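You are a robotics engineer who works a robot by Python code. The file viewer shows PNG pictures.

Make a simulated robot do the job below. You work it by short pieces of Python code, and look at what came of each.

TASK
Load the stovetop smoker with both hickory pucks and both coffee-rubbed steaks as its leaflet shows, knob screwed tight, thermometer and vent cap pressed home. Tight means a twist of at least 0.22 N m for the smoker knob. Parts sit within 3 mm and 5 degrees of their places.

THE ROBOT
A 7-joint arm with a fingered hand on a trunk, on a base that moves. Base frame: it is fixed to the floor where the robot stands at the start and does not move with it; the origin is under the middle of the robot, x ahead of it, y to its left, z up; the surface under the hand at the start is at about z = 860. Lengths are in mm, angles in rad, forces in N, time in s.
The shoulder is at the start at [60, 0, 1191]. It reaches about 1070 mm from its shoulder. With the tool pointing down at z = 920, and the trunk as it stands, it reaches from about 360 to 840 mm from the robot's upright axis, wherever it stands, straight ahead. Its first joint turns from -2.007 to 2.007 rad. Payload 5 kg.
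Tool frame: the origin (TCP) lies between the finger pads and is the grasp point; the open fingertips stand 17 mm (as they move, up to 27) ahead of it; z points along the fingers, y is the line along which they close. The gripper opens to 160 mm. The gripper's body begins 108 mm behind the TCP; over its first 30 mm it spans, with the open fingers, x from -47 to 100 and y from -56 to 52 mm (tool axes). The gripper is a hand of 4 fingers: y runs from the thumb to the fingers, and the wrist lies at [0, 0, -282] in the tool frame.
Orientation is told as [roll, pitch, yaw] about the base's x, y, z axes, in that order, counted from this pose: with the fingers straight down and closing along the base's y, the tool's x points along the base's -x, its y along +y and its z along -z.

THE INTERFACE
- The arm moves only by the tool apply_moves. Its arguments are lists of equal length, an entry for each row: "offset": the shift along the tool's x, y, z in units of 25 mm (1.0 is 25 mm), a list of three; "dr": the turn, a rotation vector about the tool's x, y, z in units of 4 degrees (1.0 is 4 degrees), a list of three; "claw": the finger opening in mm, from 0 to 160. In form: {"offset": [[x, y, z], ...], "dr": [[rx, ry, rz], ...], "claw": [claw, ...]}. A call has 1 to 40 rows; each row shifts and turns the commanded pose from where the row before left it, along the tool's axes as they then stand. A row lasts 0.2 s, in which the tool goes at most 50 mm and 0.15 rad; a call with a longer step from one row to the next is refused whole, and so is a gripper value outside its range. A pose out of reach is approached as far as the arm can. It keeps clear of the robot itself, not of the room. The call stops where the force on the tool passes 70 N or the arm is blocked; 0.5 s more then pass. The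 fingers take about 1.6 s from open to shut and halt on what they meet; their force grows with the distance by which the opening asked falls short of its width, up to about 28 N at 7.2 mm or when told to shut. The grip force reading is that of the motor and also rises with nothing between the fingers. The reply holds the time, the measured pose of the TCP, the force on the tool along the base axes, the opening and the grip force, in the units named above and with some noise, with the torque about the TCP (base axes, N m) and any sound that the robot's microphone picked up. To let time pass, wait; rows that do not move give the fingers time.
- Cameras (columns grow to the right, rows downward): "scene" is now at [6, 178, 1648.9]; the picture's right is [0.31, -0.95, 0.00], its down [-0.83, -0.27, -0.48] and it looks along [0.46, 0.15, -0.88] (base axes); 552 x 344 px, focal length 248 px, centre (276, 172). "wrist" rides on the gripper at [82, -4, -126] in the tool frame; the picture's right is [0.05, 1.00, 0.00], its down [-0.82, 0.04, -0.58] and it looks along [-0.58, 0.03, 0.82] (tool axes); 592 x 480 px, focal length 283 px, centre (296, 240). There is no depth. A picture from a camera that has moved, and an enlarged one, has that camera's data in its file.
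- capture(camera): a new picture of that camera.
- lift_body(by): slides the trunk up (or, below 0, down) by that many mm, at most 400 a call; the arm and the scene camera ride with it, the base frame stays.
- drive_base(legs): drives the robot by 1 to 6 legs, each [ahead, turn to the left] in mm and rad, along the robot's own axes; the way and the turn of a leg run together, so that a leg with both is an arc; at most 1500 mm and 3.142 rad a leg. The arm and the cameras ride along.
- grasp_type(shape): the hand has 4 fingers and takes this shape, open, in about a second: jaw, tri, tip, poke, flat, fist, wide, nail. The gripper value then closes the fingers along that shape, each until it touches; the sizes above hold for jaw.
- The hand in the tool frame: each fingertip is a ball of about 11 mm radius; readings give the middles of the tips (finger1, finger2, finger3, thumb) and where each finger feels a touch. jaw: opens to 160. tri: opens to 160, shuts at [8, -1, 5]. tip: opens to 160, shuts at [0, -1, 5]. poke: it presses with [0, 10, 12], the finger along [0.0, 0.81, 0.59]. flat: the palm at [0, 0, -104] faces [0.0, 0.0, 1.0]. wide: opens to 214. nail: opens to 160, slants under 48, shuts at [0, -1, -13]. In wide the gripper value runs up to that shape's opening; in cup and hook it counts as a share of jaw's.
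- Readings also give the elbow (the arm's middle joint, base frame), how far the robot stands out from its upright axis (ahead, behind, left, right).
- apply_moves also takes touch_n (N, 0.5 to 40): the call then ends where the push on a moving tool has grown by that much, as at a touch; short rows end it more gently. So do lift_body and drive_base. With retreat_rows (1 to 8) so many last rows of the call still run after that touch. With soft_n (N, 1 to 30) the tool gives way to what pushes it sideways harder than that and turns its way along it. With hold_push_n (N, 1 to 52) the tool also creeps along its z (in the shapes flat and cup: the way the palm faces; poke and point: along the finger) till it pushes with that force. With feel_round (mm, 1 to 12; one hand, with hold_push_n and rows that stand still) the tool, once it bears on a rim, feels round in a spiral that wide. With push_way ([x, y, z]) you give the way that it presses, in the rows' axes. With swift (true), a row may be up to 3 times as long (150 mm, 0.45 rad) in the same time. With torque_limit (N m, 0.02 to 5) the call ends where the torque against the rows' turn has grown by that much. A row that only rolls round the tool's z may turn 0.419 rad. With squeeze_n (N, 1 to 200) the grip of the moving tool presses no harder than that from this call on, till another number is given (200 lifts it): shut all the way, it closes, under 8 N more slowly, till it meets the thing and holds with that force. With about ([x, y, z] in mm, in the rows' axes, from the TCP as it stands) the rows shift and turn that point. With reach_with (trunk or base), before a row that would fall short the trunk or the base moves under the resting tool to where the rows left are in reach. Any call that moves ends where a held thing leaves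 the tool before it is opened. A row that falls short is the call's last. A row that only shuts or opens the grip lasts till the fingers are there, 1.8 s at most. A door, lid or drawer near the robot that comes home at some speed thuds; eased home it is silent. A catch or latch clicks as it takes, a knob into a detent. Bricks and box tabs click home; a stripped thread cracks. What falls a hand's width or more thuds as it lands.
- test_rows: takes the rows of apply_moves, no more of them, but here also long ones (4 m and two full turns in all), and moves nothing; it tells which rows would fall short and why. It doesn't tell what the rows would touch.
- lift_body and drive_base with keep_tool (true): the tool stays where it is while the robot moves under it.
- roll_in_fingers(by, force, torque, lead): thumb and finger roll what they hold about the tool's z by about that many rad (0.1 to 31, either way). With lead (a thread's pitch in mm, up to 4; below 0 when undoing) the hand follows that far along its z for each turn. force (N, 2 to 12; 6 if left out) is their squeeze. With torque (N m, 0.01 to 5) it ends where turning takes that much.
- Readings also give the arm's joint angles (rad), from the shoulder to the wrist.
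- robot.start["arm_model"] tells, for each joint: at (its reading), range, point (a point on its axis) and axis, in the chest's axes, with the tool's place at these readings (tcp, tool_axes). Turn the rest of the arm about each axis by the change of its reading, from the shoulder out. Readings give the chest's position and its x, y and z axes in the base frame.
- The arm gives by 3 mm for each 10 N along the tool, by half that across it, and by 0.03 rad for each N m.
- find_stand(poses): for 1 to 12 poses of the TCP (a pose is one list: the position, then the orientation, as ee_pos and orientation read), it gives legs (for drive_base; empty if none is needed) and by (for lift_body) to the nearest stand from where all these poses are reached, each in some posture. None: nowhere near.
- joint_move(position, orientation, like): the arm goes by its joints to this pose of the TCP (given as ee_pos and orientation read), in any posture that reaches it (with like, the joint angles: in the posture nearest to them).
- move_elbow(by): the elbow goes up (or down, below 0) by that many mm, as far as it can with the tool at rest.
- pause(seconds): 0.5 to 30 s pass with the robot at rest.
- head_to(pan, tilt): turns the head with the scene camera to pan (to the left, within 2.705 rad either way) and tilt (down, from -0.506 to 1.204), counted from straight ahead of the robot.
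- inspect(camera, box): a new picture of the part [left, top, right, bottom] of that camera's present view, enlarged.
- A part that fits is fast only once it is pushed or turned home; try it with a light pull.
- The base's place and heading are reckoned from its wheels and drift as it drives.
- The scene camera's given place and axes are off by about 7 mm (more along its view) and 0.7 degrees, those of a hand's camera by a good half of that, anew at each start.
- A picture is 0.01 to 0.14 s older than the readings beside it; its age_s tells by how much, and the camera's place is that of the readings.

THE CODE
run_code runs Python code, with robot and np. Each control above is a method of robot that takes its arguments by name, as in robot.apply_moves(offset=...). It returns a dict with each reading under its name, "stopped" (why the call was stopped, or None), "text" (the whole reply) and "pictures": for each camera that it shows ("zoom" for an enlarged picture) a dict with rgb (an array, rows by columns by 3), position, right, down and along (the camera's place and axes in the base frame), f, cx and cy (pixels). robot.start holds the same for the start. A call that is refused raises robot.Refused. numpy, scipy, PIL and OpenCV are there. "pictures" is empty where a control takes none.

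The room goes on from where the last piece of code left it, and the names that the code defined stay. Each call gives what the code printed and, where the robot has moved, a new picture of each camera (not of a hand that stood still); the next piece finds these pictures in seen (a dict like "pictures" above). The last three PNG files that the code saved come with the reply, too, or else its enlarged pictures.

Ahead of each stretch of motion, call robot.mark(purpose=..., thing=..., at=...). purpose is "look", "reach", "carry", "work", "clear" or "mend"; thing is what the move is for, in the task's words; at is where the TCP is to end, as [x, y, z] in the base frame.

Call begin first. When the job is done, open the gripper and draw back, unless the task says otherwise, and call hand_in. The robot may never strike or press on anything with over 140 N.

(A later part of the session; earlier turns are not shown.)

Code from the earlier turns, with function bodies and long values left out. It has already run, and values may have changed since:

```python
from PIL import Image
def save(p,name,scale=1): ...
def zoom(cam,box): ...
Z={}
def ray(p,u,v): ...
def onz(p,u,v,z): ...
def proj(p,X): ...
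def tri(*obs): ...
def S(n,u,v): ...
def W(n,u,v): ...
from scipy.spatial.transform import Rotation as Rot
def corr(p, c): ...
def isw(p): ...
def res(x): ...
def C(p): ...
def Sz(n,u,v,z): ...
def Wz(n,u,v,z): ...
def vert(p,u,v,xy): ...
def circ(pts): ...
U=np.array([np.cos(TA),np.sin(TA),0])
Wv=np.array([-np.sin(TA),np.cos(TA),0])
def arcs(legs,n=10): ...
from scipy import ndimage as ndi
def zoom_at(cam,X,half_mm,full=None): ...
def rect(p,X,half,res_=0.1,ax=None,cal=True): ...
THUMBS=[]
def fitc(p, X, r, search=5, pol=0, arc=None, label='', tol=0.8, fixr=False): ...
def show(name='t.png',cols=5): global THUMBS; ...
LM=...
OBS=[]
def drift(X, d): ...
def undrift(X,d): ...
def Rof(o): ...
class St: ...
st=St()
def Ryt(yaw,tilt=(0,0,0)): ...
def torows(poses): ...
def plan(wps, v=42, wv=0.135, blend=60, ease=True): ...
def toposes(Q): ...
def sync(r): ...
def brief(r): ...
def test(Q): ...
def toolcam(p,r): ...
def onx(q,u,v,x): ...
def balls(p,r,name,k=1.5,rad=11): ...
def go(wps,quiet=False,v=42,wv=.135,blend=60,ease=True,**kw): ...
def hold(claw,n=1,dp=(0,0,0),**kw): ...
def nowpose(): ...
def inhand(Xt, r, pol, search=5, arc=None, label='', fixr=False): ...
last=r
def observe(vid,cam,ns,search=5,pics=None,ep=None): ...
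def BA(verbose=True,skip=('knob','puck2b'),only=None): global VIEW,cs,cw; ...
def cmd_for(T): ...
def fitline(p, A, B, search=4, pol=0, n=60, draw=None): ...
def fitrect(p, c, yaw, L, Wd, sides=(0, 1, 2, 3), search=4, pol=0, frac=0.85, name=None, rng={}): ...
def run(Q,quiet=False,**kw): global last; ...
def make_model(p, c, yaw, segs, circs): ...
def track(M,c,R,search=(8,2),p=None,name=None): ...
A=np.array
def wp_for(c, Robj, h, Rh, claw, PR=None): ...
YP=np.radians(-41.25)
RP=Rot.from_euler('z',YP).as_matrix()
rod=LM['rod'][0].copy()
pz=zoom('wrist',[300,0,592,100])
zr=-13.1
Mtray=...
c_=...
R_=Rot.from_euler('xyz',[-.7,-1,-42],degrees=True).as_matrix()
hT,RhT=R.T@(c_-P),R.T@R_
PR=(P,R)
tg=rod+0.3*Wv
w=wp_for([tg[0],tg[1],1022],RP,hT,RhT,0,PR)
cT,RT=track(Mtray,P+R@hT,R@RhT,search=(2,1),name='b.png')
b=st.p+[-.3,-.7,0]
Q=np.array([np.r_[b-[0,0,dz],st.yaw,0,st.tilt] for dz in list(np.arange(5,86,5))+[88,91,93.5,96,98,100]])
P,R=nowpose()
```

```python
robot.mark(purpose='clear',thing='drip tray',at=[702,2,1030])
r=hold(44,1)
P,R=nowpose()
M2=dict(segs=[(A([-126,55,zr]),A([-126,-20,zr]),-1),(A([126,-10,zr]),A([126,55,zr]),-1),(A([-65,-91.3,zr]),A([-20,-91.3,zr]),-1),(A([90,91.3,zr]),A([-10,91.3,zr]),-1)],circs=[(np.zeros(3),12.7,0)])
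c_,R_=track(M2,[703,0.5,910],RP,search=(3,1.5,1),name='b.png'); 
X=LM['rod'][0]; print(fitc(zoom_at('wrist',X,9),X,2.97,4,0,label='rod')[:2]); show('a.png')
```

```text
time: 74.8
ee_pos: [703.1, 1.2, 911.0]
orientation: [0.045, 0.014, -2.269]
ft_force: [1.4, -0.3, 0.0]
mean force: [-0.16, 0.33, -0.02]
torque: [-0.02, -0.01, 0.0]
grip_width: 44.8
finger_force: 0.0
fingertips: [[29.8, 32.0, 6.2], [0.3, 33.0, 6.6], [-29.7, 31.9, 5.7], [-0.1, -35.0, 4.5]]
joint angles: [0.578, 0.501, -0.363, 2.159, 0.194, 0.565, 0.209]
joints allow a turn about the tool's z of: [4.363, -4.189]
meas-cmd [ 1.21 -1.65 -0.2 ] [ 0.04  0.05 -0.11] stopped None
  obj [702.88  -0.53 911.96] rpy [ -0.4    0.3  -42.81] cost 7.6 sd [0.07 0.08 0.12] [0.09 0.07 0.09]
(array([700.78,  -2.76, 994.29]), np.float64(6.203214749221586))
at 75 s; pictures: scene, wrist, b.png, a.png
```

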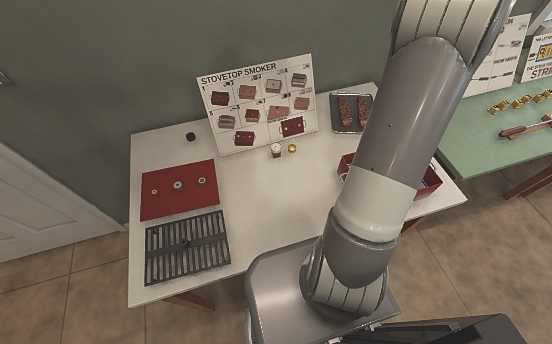

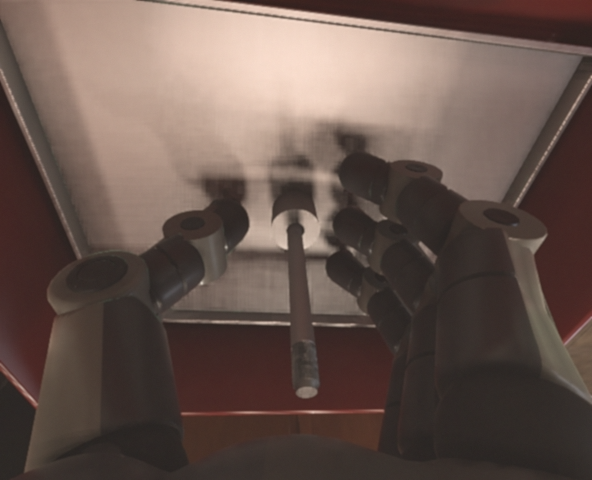

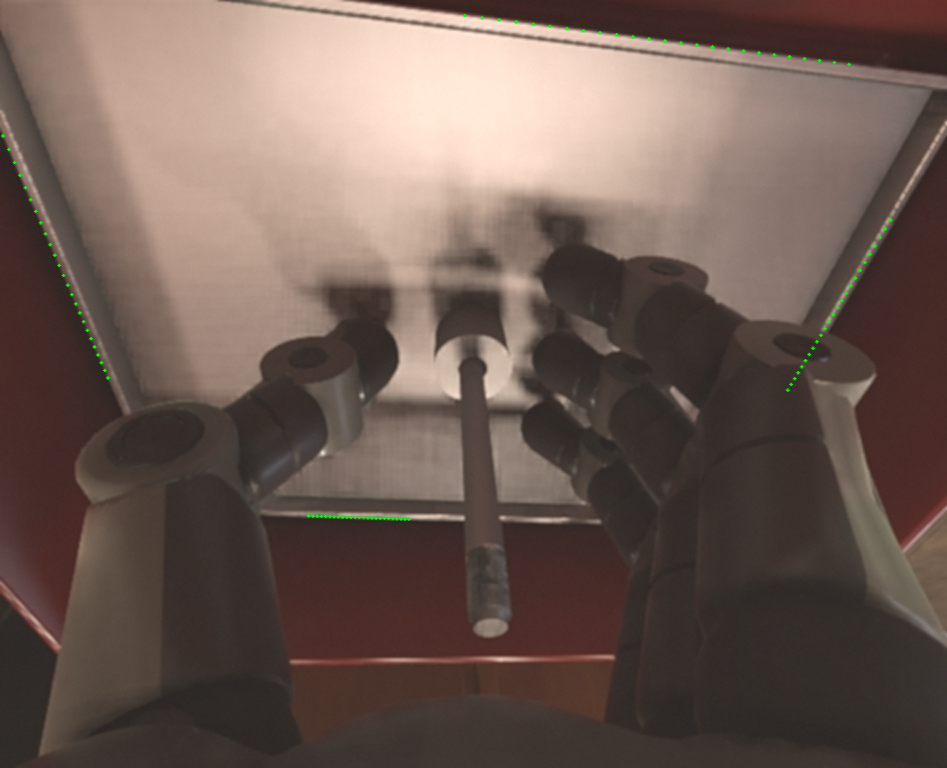

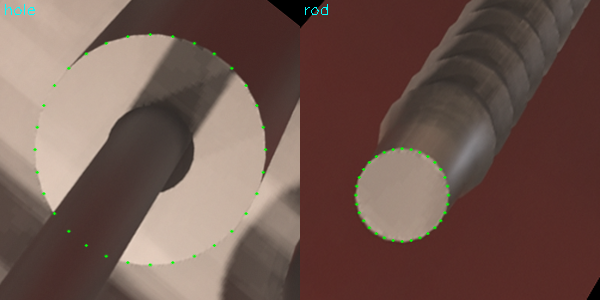

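```python
rh=LM['rack hole'][0].copy()
o=fitrect(Z['s5_rack'],[rh[0],rh[1],887.8],np.radians(-43.35),246.5,175.6,sides=(1,2,3),search=3,pol=1,name='b.png')
yK=np.mean([v[0] for v in o.values()]); yH=yK-np.pi/2; tl=[-.05,0,0]
b=st.p.copy(); T=rh-4*Ryt(yH)[:,1]
robot.mark(purpose='reach',thing='rack',at=[T[0],T[1],911])
wps=[(b+[0,0,150],st.yaw,44,st.tilt),(U*170+Wv*510+[0,0,1050],yH,44,tl),([T[0],T[1],1020],yH,44,tl),([T[0],T[1],955],yH,44,tl)]
Q=plan(wps,blend=40); r=test(plan(wps+[([T[0],T[1],910],yH,44,tl)],blend=40))
if r['text'].startswith('every'):
    r=run(Q)
    observe('w11','wrist',['rack hole'],4); observe('s11','scene',['lid hub','rod','therm'],3); show('a.png'); print(nowpose()[0])
```

```text
side 1 yaw -43.29 dist 125.3
  side 2 yaw -43.36 dist 89.48
  side 3 yaw -43.35 dist 124.75
25 every row is in reach
fingertips at the last pose, as now bent (base frame): [[197.0, 444.0, 905.0], [177.0, 421.0, 904.0], [156.0, 400.0, 905.0], [128.0, 468.0, 904.0]]
time: 80.1
ee_pos: [153.7, 441.0, 954.5]
orientation: [0.055, -0.004, -2.333]
ft_force: [0.4, -0.1, -0.1]
torque: [0.01, -0.03, 0.0]
grip_width: 43.7
finger_force: 0.0
fingertips: [[29.8, 32.0, 6.2], [0.3, 33.0, 6.6], [-29.7, 31.9, 5.7], [0.3, -34.2, 4.3]]
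joint angles: [-0.661, 0.4, 0.356, 2.15, -0.463, 0.791, 2.606]
joints allow a turn about the tool's z of: [1.396, -6.109]
meas-cmd [ 0.43 -3.76 -0.5 ] [-0.36 -0.05 -0.34] stopped None
w11 rack hole [157.13 442.36 917.21] 9.93 shift [0.95 0.35]
s11 lid hub [299.27 615.65 890.37] 27.98 shift [ 0.12 -0.27]
s11 rod [703.89  -0.15 994.29] 5.94 shift [-0.1  -0.41]
s11 therm [612.28 396.25 911.33] 3.66 shift [-1.75 -2.08]
[151.86 440.72 953.81]
at 80 s; pictures: scene, wrist, b.png, a.png
```

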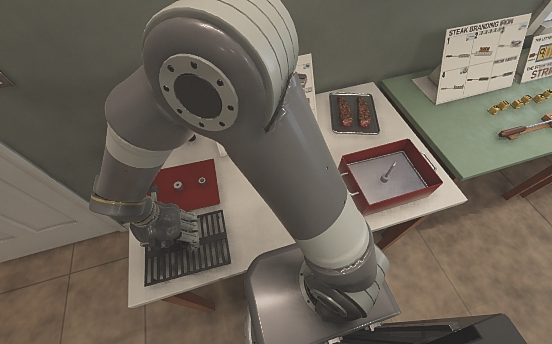

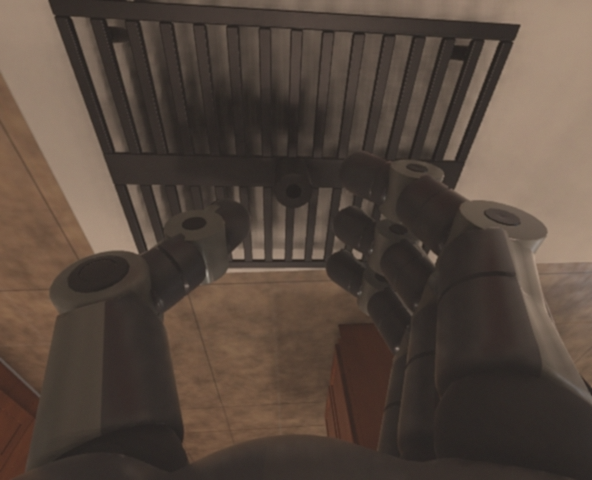

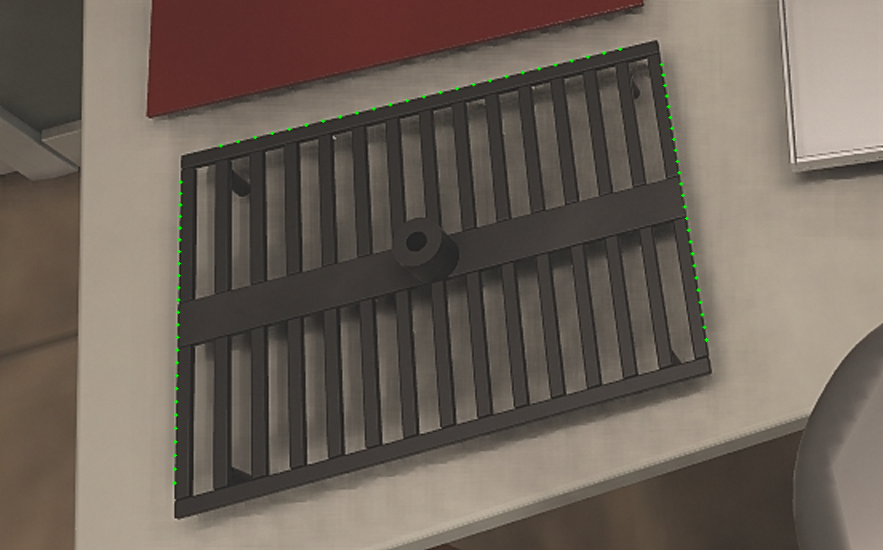

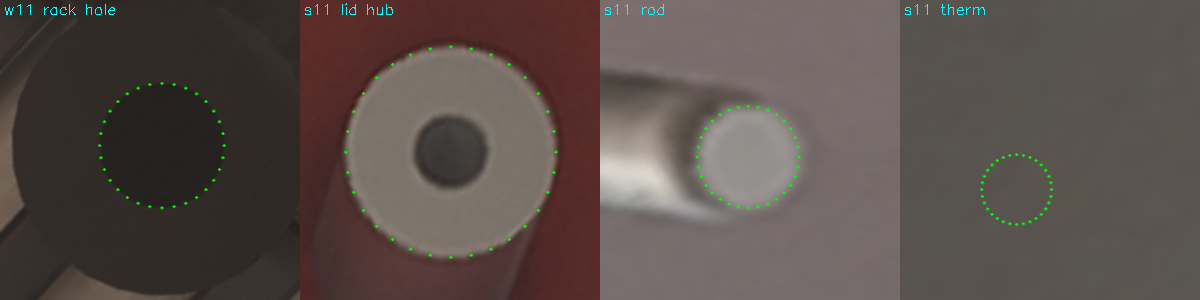

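```python
OBS[:]=[o for o in OBS if not(o[0]=='s11' and o[2]=='therm')]
T=np.array([157.1,442.35,910.5])-3.5*Ryt(yH)[:,1]
r=go([(cmd_for(T),yH+.005,40,[-.046,0,0])],v=15,touch_n=4); P,R=nowpose(); print(P,T)
h,d=inhand(R.T@(np.array([157.1,442.35,917.2])-P),4.93,1,label='hole'); print(h,d); show('a.png')
```

```text
time: 82.3
ee_pos: [153.8, 448.1, 911.3]
orientation: [0.045, -0.001, -2.323]
ft_force: [-0.2, 0.5, 0.1]
torque: [0.02, -0.01, 0.03]
grip_width: 41.8
finger_force: 0.0
fingertips: [[29.9, 31.1, 6.2], [-0.4, 30.8, 5.5], [-30.1, 30.9, 5.0], [0.0, -32.5, 4.1]]
joint angles: [-0.693, 0.501, 0.311, 2.143, -0.487, 0.675, 2.663]
joints allow a turn about the tool's z of: [1.571, -6.109]
meas-cmd [-2.16 -0.7  -0.39] [-0.    0.08 -0.05] stopped None
[154.12 447.31 909.89] [154.55 444.75 910.5 ]
[-2.49  6.54 -7.  ] 9.898692670639937
at 82 s; pictures: scene, wrist, a.png
```

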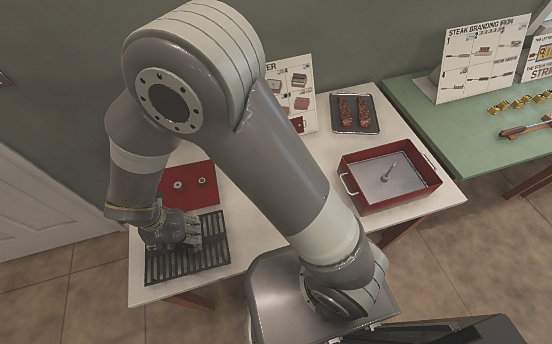

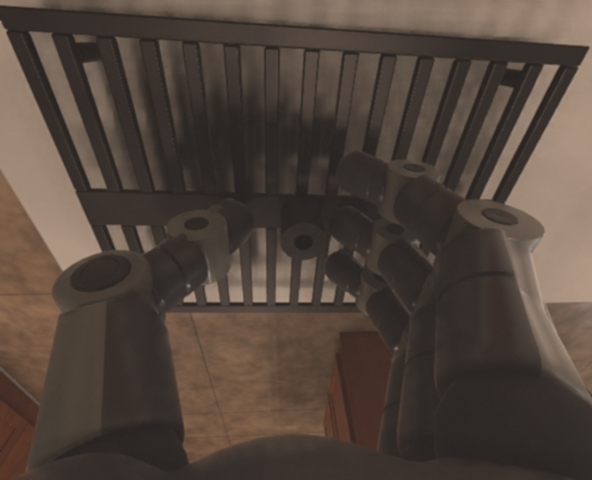

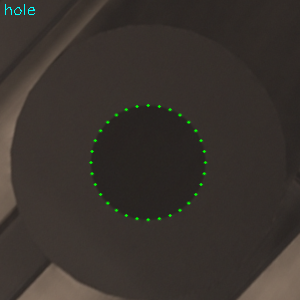

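```python
cK=P+R@h; p=robot.capture(camera='wrist')['pictures']['wrist']; zk=887.8-917.2
Mrack,im=make_model(p,cK,yK,[(A([-125,75,zk]),A([-125,-20,zk]),1,2.5),(A([125,10,zk]),A([125,75,zk]),1,2.5),(A([-75,-89.5,zk]),A([35,-89.5,zk]),1,2.5),(A([100,89.5,zk]),A([-90,89.5,zk]),1,2.5)],[(np.zeros(3),4.93,1)])
Image.fromarray(im).save('a.png'); RK=Rot.from_euler('z',yK).as_matrix()
b=st.p+st.R@[-2.6,2.8,0]
r=run(np.array([np.r_[st.p+(b-st.p)*f_,st.yaw,c_,st.tilt] for f_,c_ in [(.6,40),(1,40),(1,0),(1,0)]]),squeeze_n=17)
P,R=nowpose(); cK,RK=track(Mrack,cK,RK,search=(4,1.5)); hK,RhK=R.T@(cK-P),R.T@RK; print(hK)
robot.mark(purpose='carry',thing='rack',at=[704,0,940])
r=go([(st.p+[0,0,45]+Wv*5,st.yaw,0,st.tilt)],v=15)
P,R=nowpose(); cK,RK=track(Mrack,P+R@hK,R@RhK,search=(6,2,1.2),name='b.png'); hK,RhK=R.T@(cK-P),R.T@RK; print(hK); THUMBS.clear()
```

```text
seg [-124.28   75.    -29.4 ] [-124.42  -20.    -29.4 ]
  seg [124.66  10.   -29.4 ] [124.77  75.   -29.4 ]
  seg [-75.   -89.39 -29.4 ] [ 35.   -89.79 -29.4 ]
  seg [100.    89.73 -29.4 ] [-90.    90.02 -29.4 ]
time: 85.1
ee_pos: [155.8, 445.0, 911.0]
orientation: [0.045, -0.001, -2.323]
ft_force: [-0.3, -1.0, -0.1]
mean force: [-0.29, 0.31, 0.13]
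torque: [-0.01, -0.01, -0.03]
grip_width: 11.7
finger_force: 11.4
fingertips: [[29.4, 8.0, 5.8], [0.4, 25.3, 6.2], [-29.7, 7.0, 5.9], [0.2, -21.3, 4.4]]
joint angles: [-0.693, 0.494, 0.311, 2.154, -0.483, 0.668, 2.667]
joints allow a turn about the tool's z of: [1.396, -6.109]
meas-cmd [-0.43  0.01 -0.82] [-0.    0.08 -0.05] stopped None
  obj [156.74 441.98 916.08] rpy [ -0.08   0.13 -43.13] cost 0.2 sd [0.06 0.07 0.09] [0.06 0.05 0.06]
[-0.62  3.85 -6.68]
time: 86.4
ee_pos: [157.7, 448.0, 942.9]
orientation: [0.045, -0.001, -2.323]
ft_force: [-0.4, 0.5, -0.5]
torque: [0.02, -0.01, 0.0]
grip_width: 0.0
finger_force: 0.1
fingertips: [[29.9, 6.1, 6.5], [0.7, 14.8, 6.2], [-30.6, 5.5, 5.4], [-0.1, -10.4, 2.4]]
joint angles: [-0.668, 0.428, 0.332, 2.145, -0.459, 0.75, 2.595]
joints allow a turn about the tool's z of: [1.396, -6.109]
stopped in row 5: the held thing left the tool; the commanded pose is now the measured one
meas-cmd [-0.82  0.41 -0.08] [-0.    0.08 -0.05] stopped stopped in row 5: the held thing left the tool; the commanded pose is now the measured one
  obj [158.78 442.27 947.2 ] rpy [  1.1    3.44 -45.39] cost 24.3 sd [0.1  0.12 0.16] [0.08 0.07 0.13]
[-3.35  4.83 -4.9 ]
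at 86 s; pictures: scene, wrist, a.png, b.png
```

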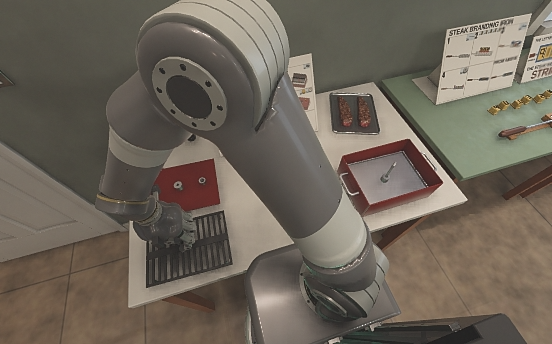

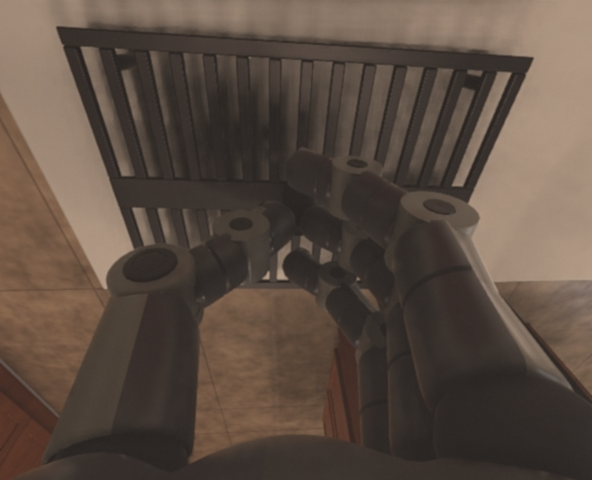

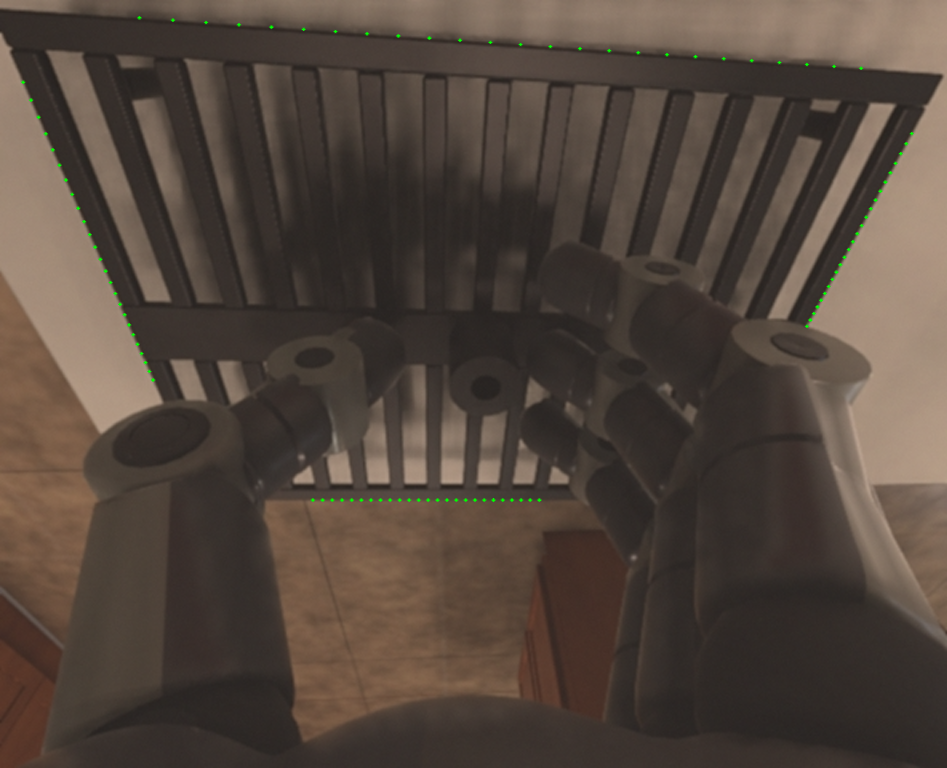

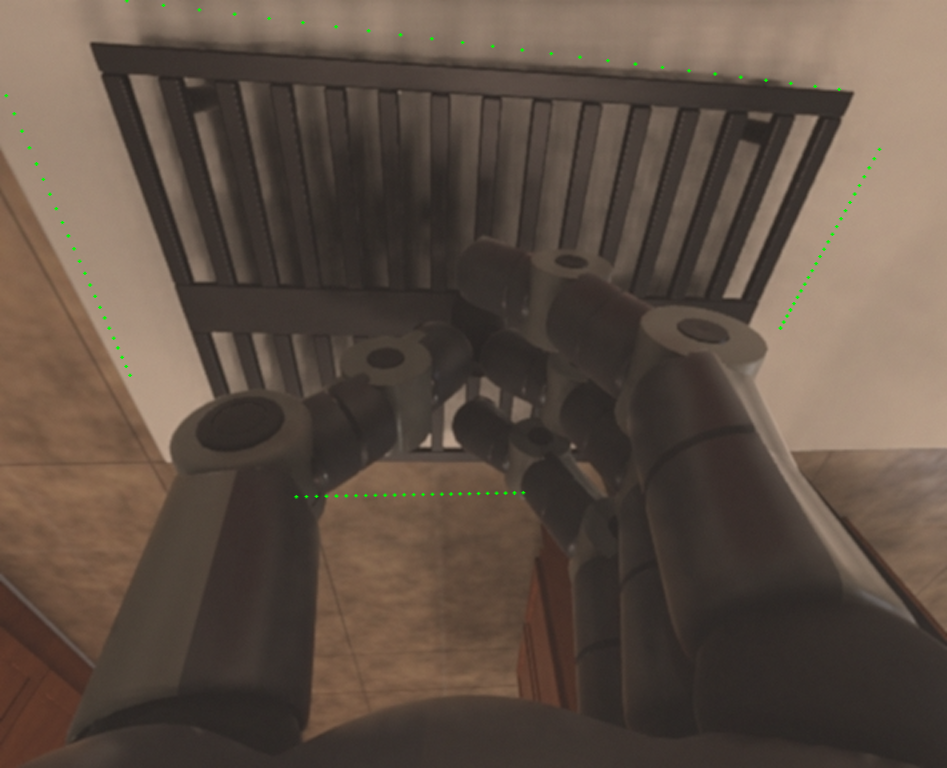

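```python
robot.mark(purpose='mend',thing='rack',at=[155,445,910])
r=hold(42,1)
P,R=nowpose(); M_=dict(segs=[Mrack['segs'][i] for i in (0,1,3)],circs=Mrack['circs'])
o=fitrect(robot.capture(camera='wrist')['pictures']['wrist'],[157,442,887.3],yK,249,179,sides=(2,3,1),search=9,pol=1,name='b.png',rng={3:(.08,.5),1:(.65,.92)})
X=np.array([157,440,916.5]); Y,d,_=fitc(zoom_at('wrist',X,22),X,4.93,10,1,label='hole'); print(Y,d); show('a.png')
```

```text
time: 87.4
ee_pos: [158.0, 447.6, 943.2]
orientation: [0.045, -0.001, -2.323]
ft_force: [0.2, -0.5, 0.4]
mean force: [-0.06, -0.03, 0.04]
torque: [0.03, 0.02, 0.01]
grip_width: 41.0
finger_force: 0.0
fingertips: [[29.7, 31.6, 5.8], [0.0, 32.9, 6.0], [-30.1, 31.4, 5.8], [-0.4, -33.1, 3.7]]
joint angles: [-0.667, 0.426, 0.332, 2.147, -0.459, 0.75, 2.595]
joints allow a turn about the tool's z of: [1.396, -6.109]
meas-cmd [-0.52  0.01  0.22] [-0.    0.08 -0.05] stopped None
  side 2 yaw -43.19 dist 86.55
  side 3 yaw -43.22 dist 121.9
  side 1 yaw -43.18 dist 128.59
[156.72 436.51 916.5 ] 9.992834429032058
at 87 s; pictures: scene, wrist, b.png, a.png
```

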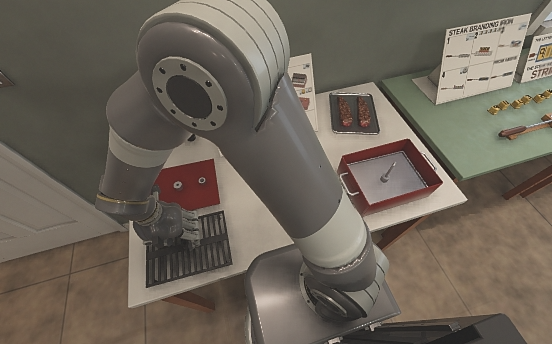

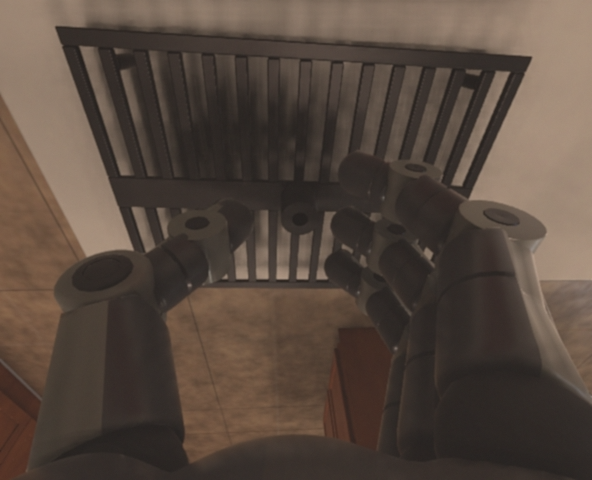

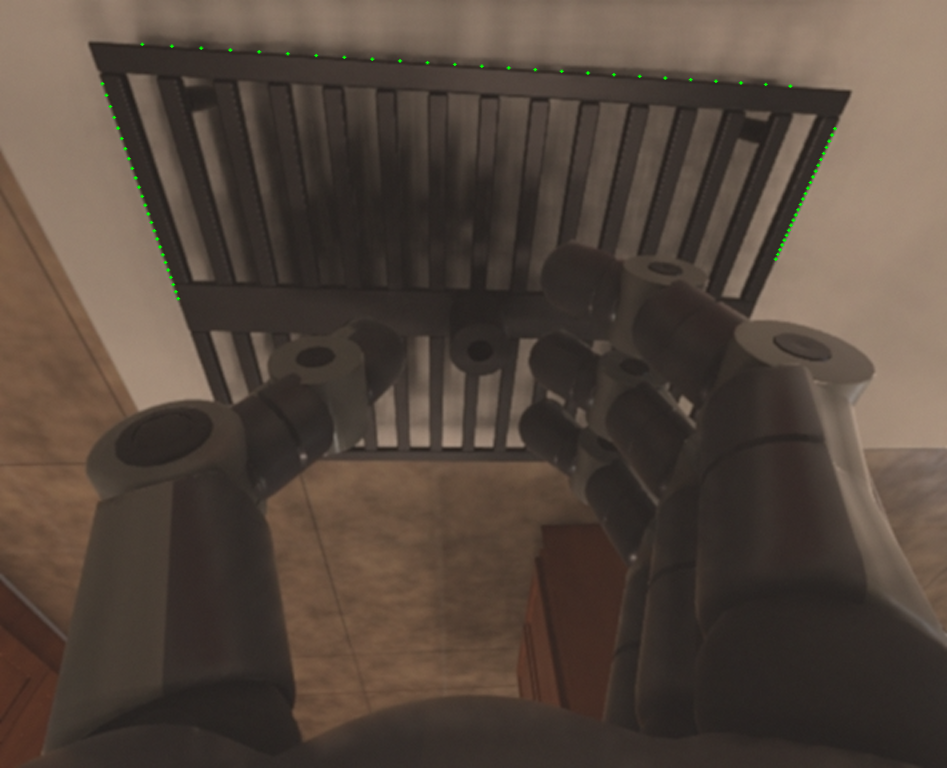

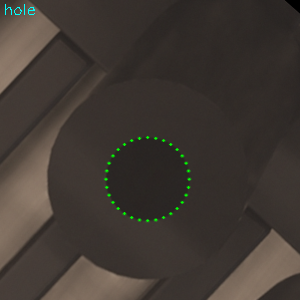

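```python
cK=Y.copy(); T=np.array([cK[0],cK[1],909.5])-3.3*Ryt(yH)[:,1]
r=go([(cmd_for(T),st.yaw,40,st.tilt)],v=12,touch_n=4,quiet=True); P,R=nowpose(); print(P,T,r['stopped'])
h,d=inhand(R.T@(cK-P),4.93,1,label='hole'); print(h,d); THUMBS.clear()
e=np.array([h[0],h[1]-3.5,0])
if np.linalg.norm(e)>1.2: r=hold(40,2,dp=st.R@e,quiet=True)
r=hold(0,3,squeeze_n=200)
```

```text
[152.7  439.55 909.03] [154.32 438.78 909.5 ] None
[-0.29  4.73 -7.27] 9.97284396406993
time: 91.7
ee_pos: [154.7, 437.6, 909.5]
orientation: [0.045, -0.001, -2.323]
ft_force: [0.1, -1.0, 0.9]
mean force: [0.2, -0.17, 0.36]
torque: [0.0, -0.01, -0.01]
grip_width: 11.3
finger_force: 14.2
fingertips: [[30.2, 9.8, 7.1], [0.5, 24.3, 7.1], [-29.4, 6.4, 6.7], [-0.2, -22.0, 4.6]]
touch: [-, -, -, [-0.3, -10.6, 5.2]]
joint angles: [-0.709, 0.483, 0.297, 2.176, -0.469, 0.649, 2.672]
joints allow a turn about the tool's z of: [1.396, -6.109]
meas-cmd [-0.9  -0.26 -0.69] [-0.    0.08 -0.05] stopped None
at 92 s; pictures: scene, wrist, 414_zoom.png
```

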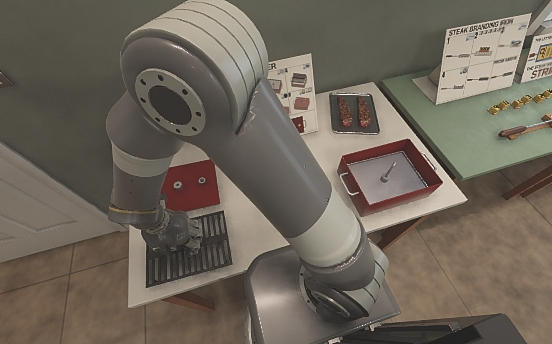

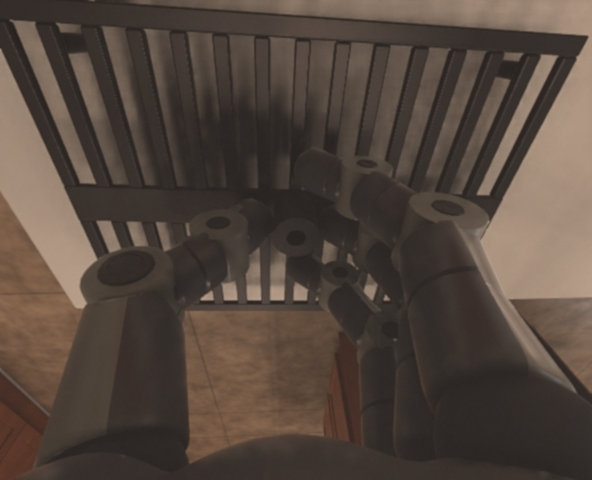

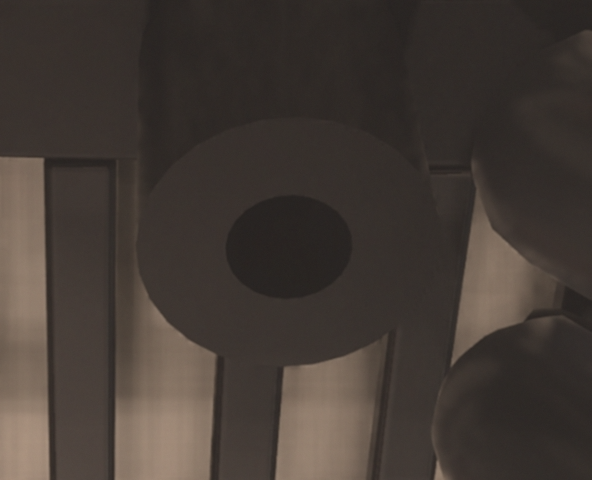

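```python
print(last['text'])
p=zoom('wrist',[225,165,385,295]); im=balls(p,last,'',k=2.2); im=(255*(im/255.)**.55).astype(np.uint8); save(im,'a.png')
p=zoom('scene',[150,210,222,262]); save((255*(p['rgb']/255.)**.6).astype(np.uint8),'b.png',2.4)
P,R=nowpose(); print(inhand([0,3.5,-7.3],4.93,1),inhand([0,3.5,-7.3],12,0,search=3)); THUMBS.clear()
```

```text
time: 91.7
ee_pos: [154.7, 437.6, 909.5]
orientation: [0.045, -0.001, -2.323]
ft_force: [0.1, -1.0, 0.9]
mean force: [0.2, -0.17, 0.36]
torque: [0.0, -0.01, -0.01]
grip_width: 11.3
finger_force: 14.2
shape: jaw
fingertips: [[30.2, 9.8, 7.1], [0.5, 24.3, 7.1], [-29.4, 6.4, 6.7], [-0.2, -22.0, 4.6]]
touch: [-, -, -, [-0.3, -10.6, 5.2]]
joint angles: [-0.709, 0.483, 0.297, 2.176, -0.469, 0.649, 2.672]
elbow: [244.5, 237.7, 1513.8]
joints allow a turn about the tool's z of: [1.396, -6.109]
trunk travel left (down, up): [-799.0, 191.0]
robot x, y, heading: [214.1, -19.9, 0.85]
stands out: [410.0, 302.0, 424.0, 345.0]
chest position: [213.1, -15.9, 1189.8]
chest axes: [[0.6611, 0.7503, 0.0], [-0.7503, 0.6611, -0.0002], [-0.0001, 0.0002, 1.0]]
head pan, tilt: [-0.302, 1.0]
(array([ 0.33,  2.52, -7.35]), np.float64(9.982822101128571)) (array([ 0.32,  2.55, -7.34]), np.float64(24.097849446993724))
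at 92 s; pictures: a.png, b.png
```

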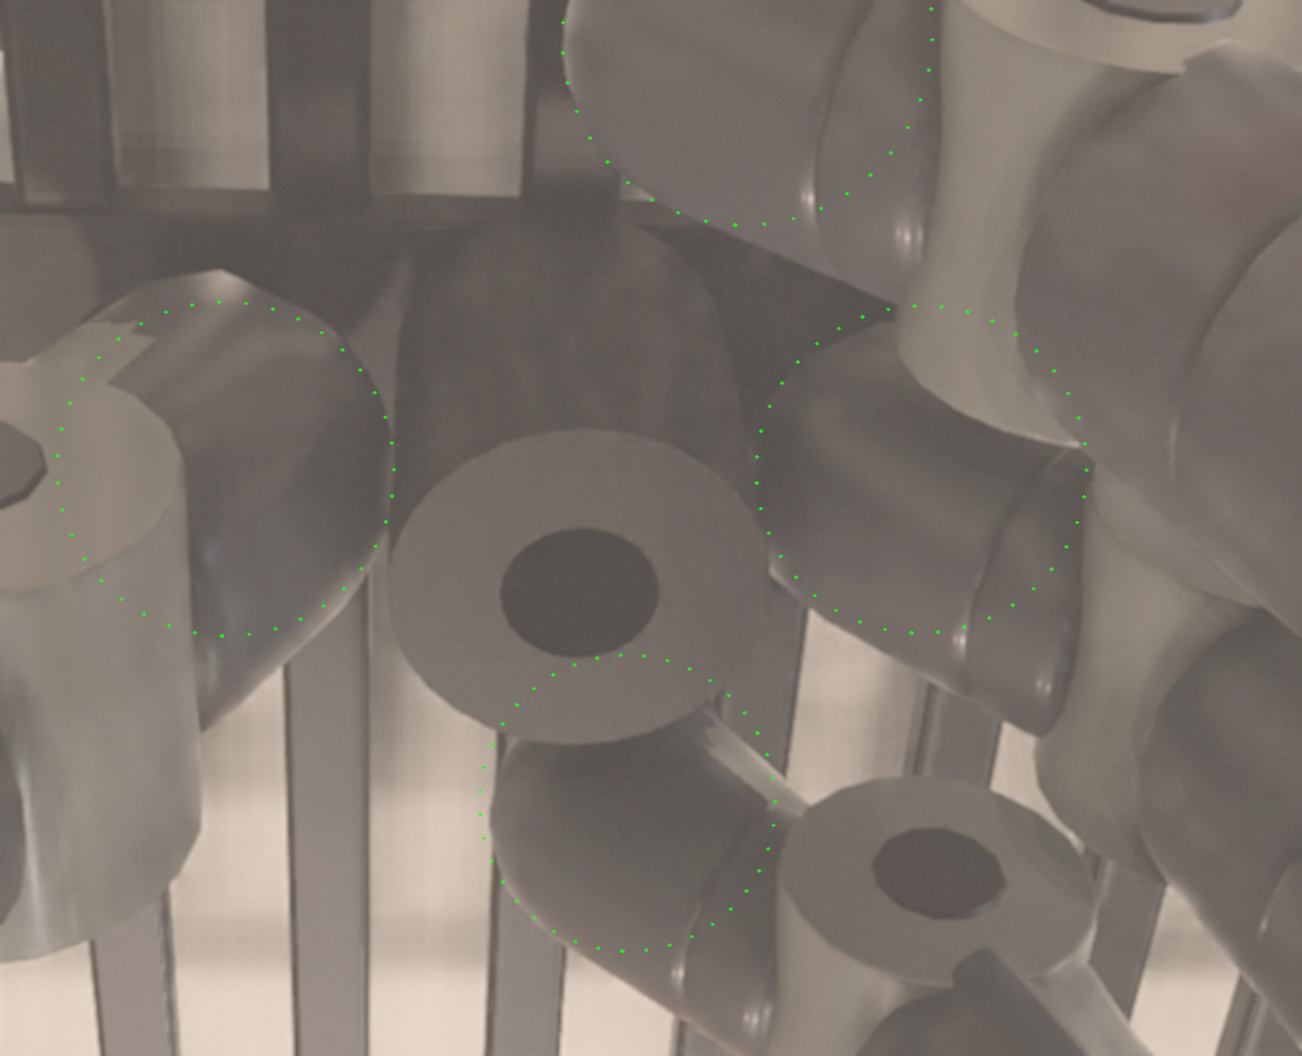

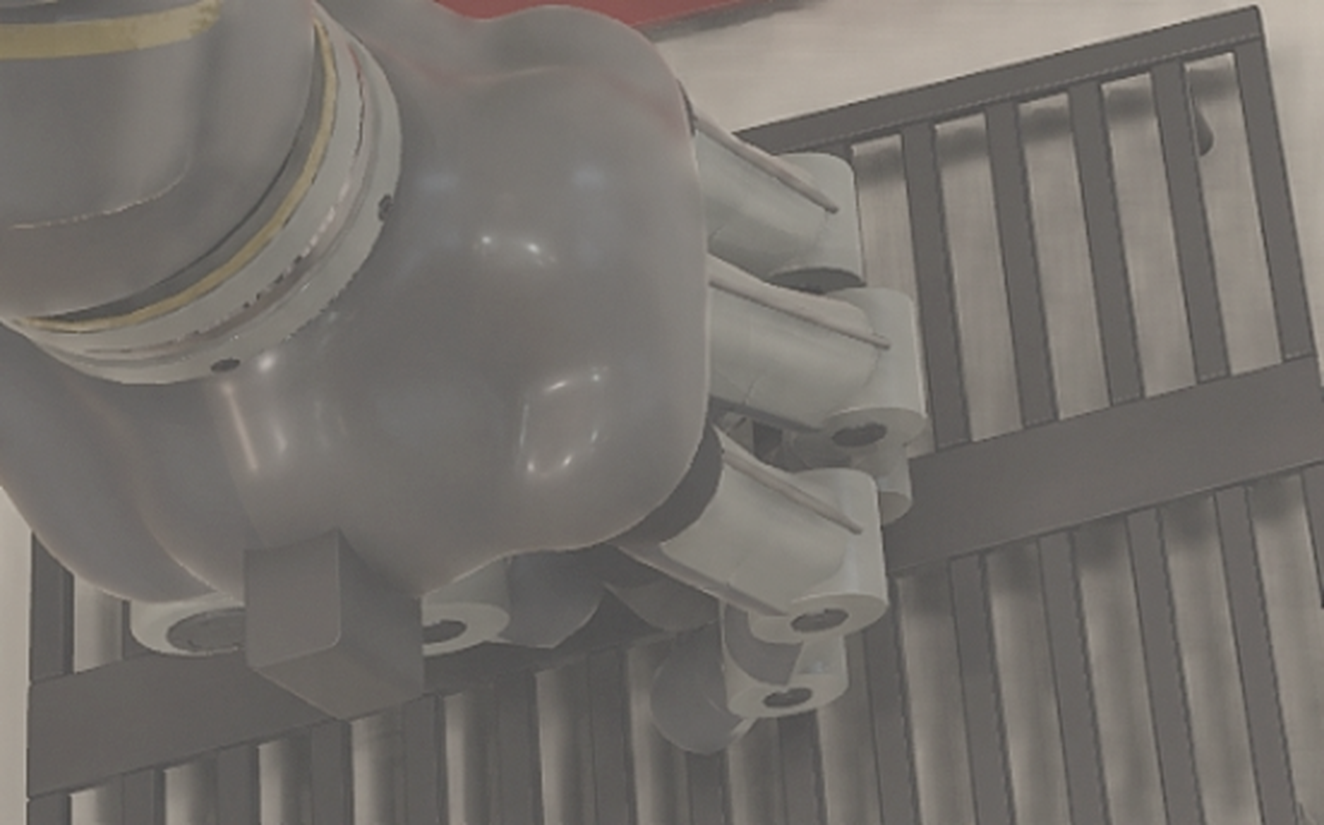

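```python
r=hold(0,4)
def both(r):
    t=r.get('touch'); print(t); return r['text'].count('touch: [-, [')>0
if not both(r):
    r=hold(5,4,squeeze_n=26); both(r)
```

```text
time: 93.5
ee_pos: [154.9, 437.2, 909.1]
orientation: [0.049, -0.002, -2.323]
ft_force: [-1.5, 0.6, -0.6]
mean force: [-0.82, 0.74, -0.08]
torque: [-0.04, -0.07, -0.01]
grip_width: 6.9
finger_force: 27.8
fingertips: [[31.0, -3.4, 1.4], [0.3, 25.2, 6.5], [-29.8, -7.3, 0.1], [-0.1, -15.9, 3.3]]
touch: [-, [-0.8, 19.1, 7.0], -, [0.3, -5.1, 3.5]]
joint angles: [-0.71, 0.485, 0.295, 2.175, -0.473, 0.653, 2.672]
joints allow a turn about the tool's z of: [1.396, -6.109]
meas-cmd [-0.7  -0.66 -1.09] [-0.2  -0.05 -0.05] stopped None
[None, [-0.8, 19.1, 7.0], None, [0.3, -5.1, 3.5]]
at 93 s; pictures: scene, wrist
```

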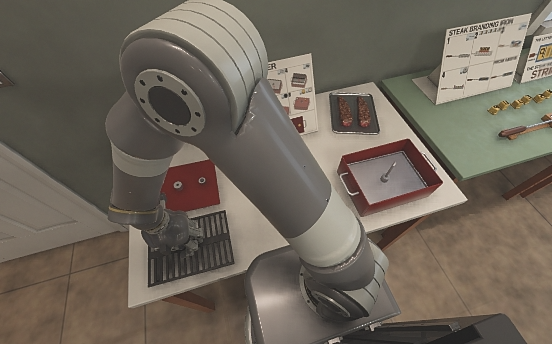

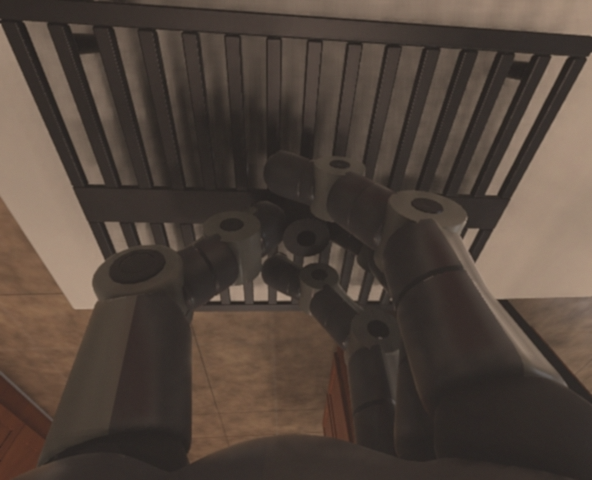

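```python
P,R=nowpose(); h,d=inhand([0,7,-7.3],4.93,1); cK,RK=track(Mrack,P+R@h,Rot.from_euler('z',yK).as_matrix(),search=(4,1.5)); hK,RhK=R.T@(cK-P),R.T@RK; print(hK)
robot.mark(purpose='carry',thing='rack',at=[704,0,940])
r=go([(st.p+[0,0,45]+Wv*5,st.yaw,0,st.tilt)],v=15)
P,R=nowpose(); cK,RK=track(Mrack,P+R@hK,R@RhK,search=(6,2,1.2),name='b.png'); hK,RhK=R.T@(cK-P),R.T@RK; print(hK); THUMBS.clear()
```

```text
obj [159.77 433.34 917.82] rpy [ -0.09   0.1  -43.2 ] cost 0.4 sd [0.06 0.07 0.09] [0.06 0.05 0.06]
[ 1.07  7.68 -8.54]
time: 95.3
ee_pos: [158.8, 440.9, 955.8]
orientation: [0.041, 0.001, -2.322]
ft_force: [-0.5, 0.9, -7.3]
torque: [0.03, 0.04, -0.01]
grip_width: 1.7
finger_force: 27.9
fingertips: [[29.9, -5.5, 0.7], [-0.3, 28.5, 9.5], [-30.1, -8.5, -0.7], [0.4, -13.1, 3.5]]
touch: [-, [-0.2, 21.5, 7.0], -, [-0.3, -4.0, 3.3]]
joint angles: [-0.667, 0.38, 0.33, 2.166, -0.433, 0.768, 2.566]
joints allow a turn about the tool's z of: [1.396, -6.109]
meas-cmd [-0.11 -0.71  0.61] [0.24 0.17 0.01] stopped None
  obj [167.27 434.11 962.61] rpy [  1.43   2.96 -43.79] cost 6.8 sd [0.07 0.09 0.12] [0.07 0.06 0.08]
[ 0.47 10.7  -6.09]
at 95 s; pictures: scene, wrist, b.png
```

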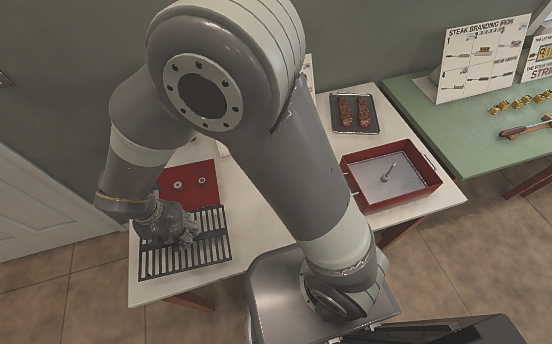

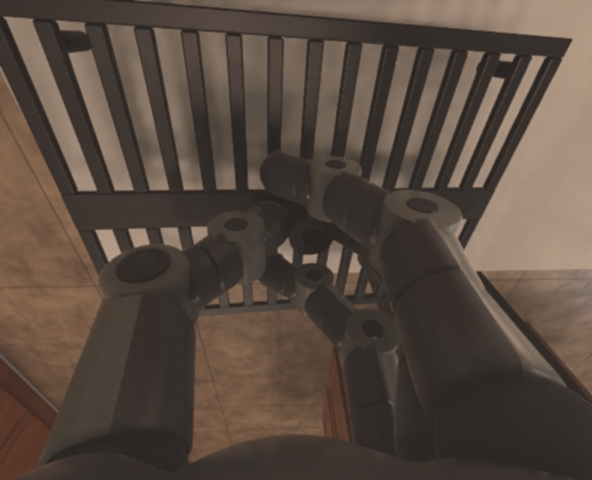

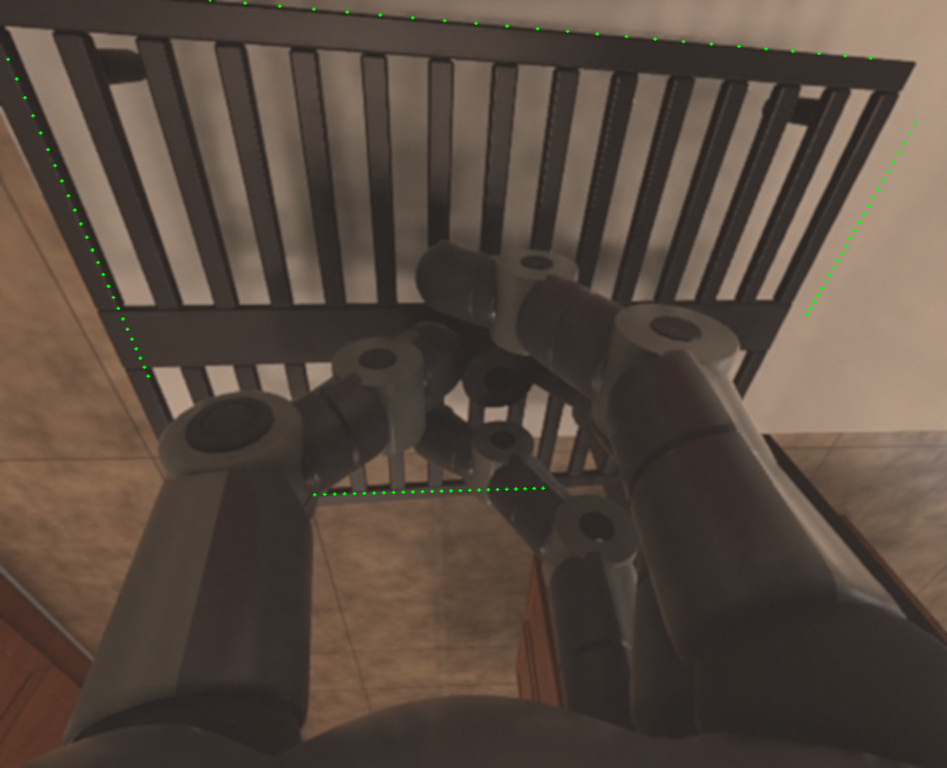

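```python
def mtrack(M,c,R,pitches,rolls=(0,),name='b.png'):
    p=robot.capture(camera='wrist')['pictures']['wrist']; q=C(p); g=ndi.gaussian_filter(p['rgb'].astype(float).sum(2),.8); best=None
    for pi in pitches:
      for ro in rolls:
        for ya in (-1,0,1):
          for dz in (-2,-1,0,1,2):
            R2=R@Rot.from_euler('xyz',[ro,pi,ya],degrees=True).as_matrix(); c2=c+dz*(q['position']-c)/np.linalg.norm(q['position']-c); sc=0
            for A_,B_,pol in M['segs']:
                e=(B_-A_)/np.linalg.norm(B_-A_); nr=np.array([e[1],-e[0],0]); X=A_+np.linspace(0,1,25)[:,None]*(B_-A_)
                f=lambda Y:ndi.map_coordinates(g,(proj(q,c2+Y@R2.T)-.5).T[::-1],order=1,mode='nearest')
                d=f(X+1.2*nr)-f(X-1.2*nr); d=(d*pol if pol else np.abs(d)).mean(); sc+=np.sqrt(max(d,0))
            if best is None or sc>best[0]: best=(sc,c2,R2,(ro,pi,ya,dz))
    print('  start',best[3]); return track(M,best[1],best[2],search=(2,1.2),name=name)
h,d=inhand(hK,4.93,1); print(h,d)
cK,RK=mtrack(Mrack,P+R@h,Rot.from_euler('z',yK).as_matrix(),np.arange(0,12,.7),np.arange(-3,3.1,.75)); hK,RhK=R.T@(cK-P),R.T@RK; print(hK); show('a.png')
```

```text
[-6.49 10.26 -6.1 ] 9.850078516253664
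  start (np.float64(3.0), np.float64(6.3), 0, 0)
  obj [161.65 428.17 961.28] rpy [  2.73   6.49 -43.9 ] cost 38.6 sd [0.07 0.1  0.15] [0.12 0.11 0.07]
[-7.7  10.61 -4.75]
at 95 s; pictures: b.png, a.png
```

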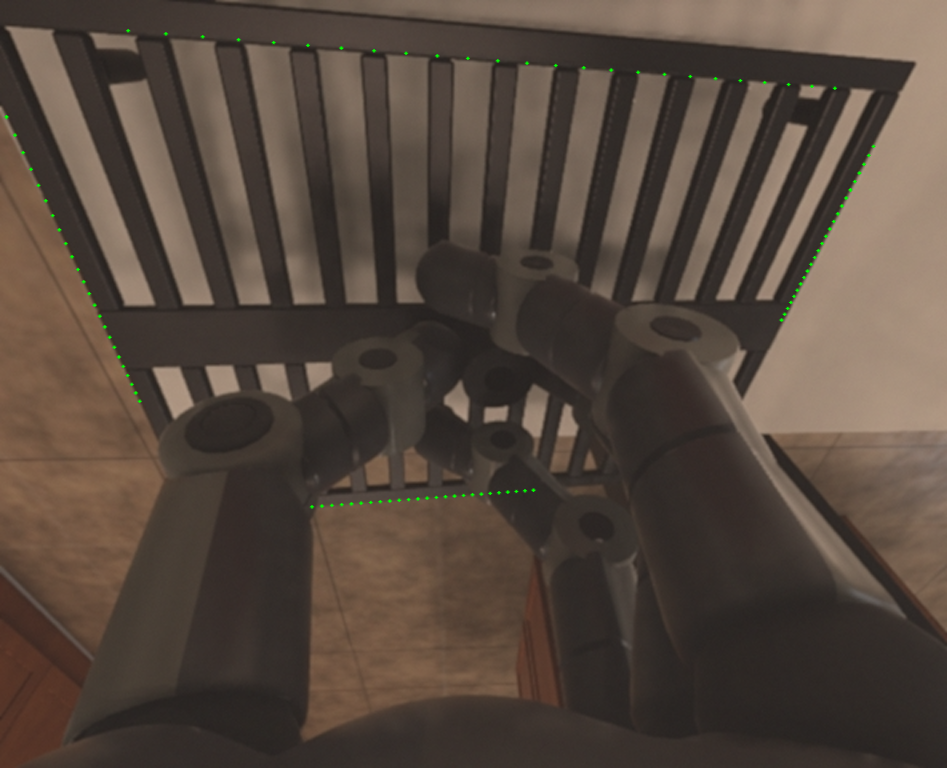

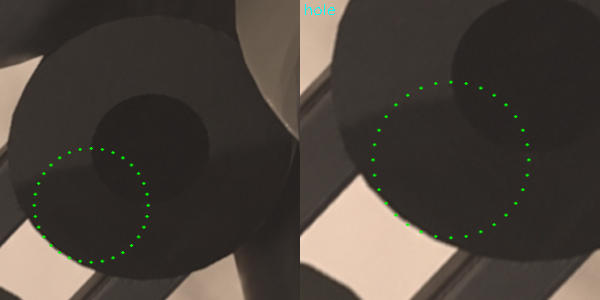

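```python
h,d=inhand([0.47,10.7,-6.09],4.93,1,search=1.5); print(h,d)
cK,RK=mtrack(Mrack,P+R@h,Rot.from_euler('z',yK).as_matrix(),np.arange(0,12,.7),np.arange(-3,3.1,.75)); hK,RhK=R.T@(cK-P),R.T@RK; print(hK); show('a.png')
```

```text
[ 0.54 10.71 -6.09] 9.852480990638648
  start (np.float64(0.0), np.float64(6.3), -1, 1)
  obj [167.54 434.52 963.24] rpy [  0.19   6.26 -43.58] cost 0.4 sd [0.06 0.07 0.09] [0.06 0.05 0.06]
[ 0.96 10.65 -6.72]
at 95 s; pictures: b.png, a.png
```

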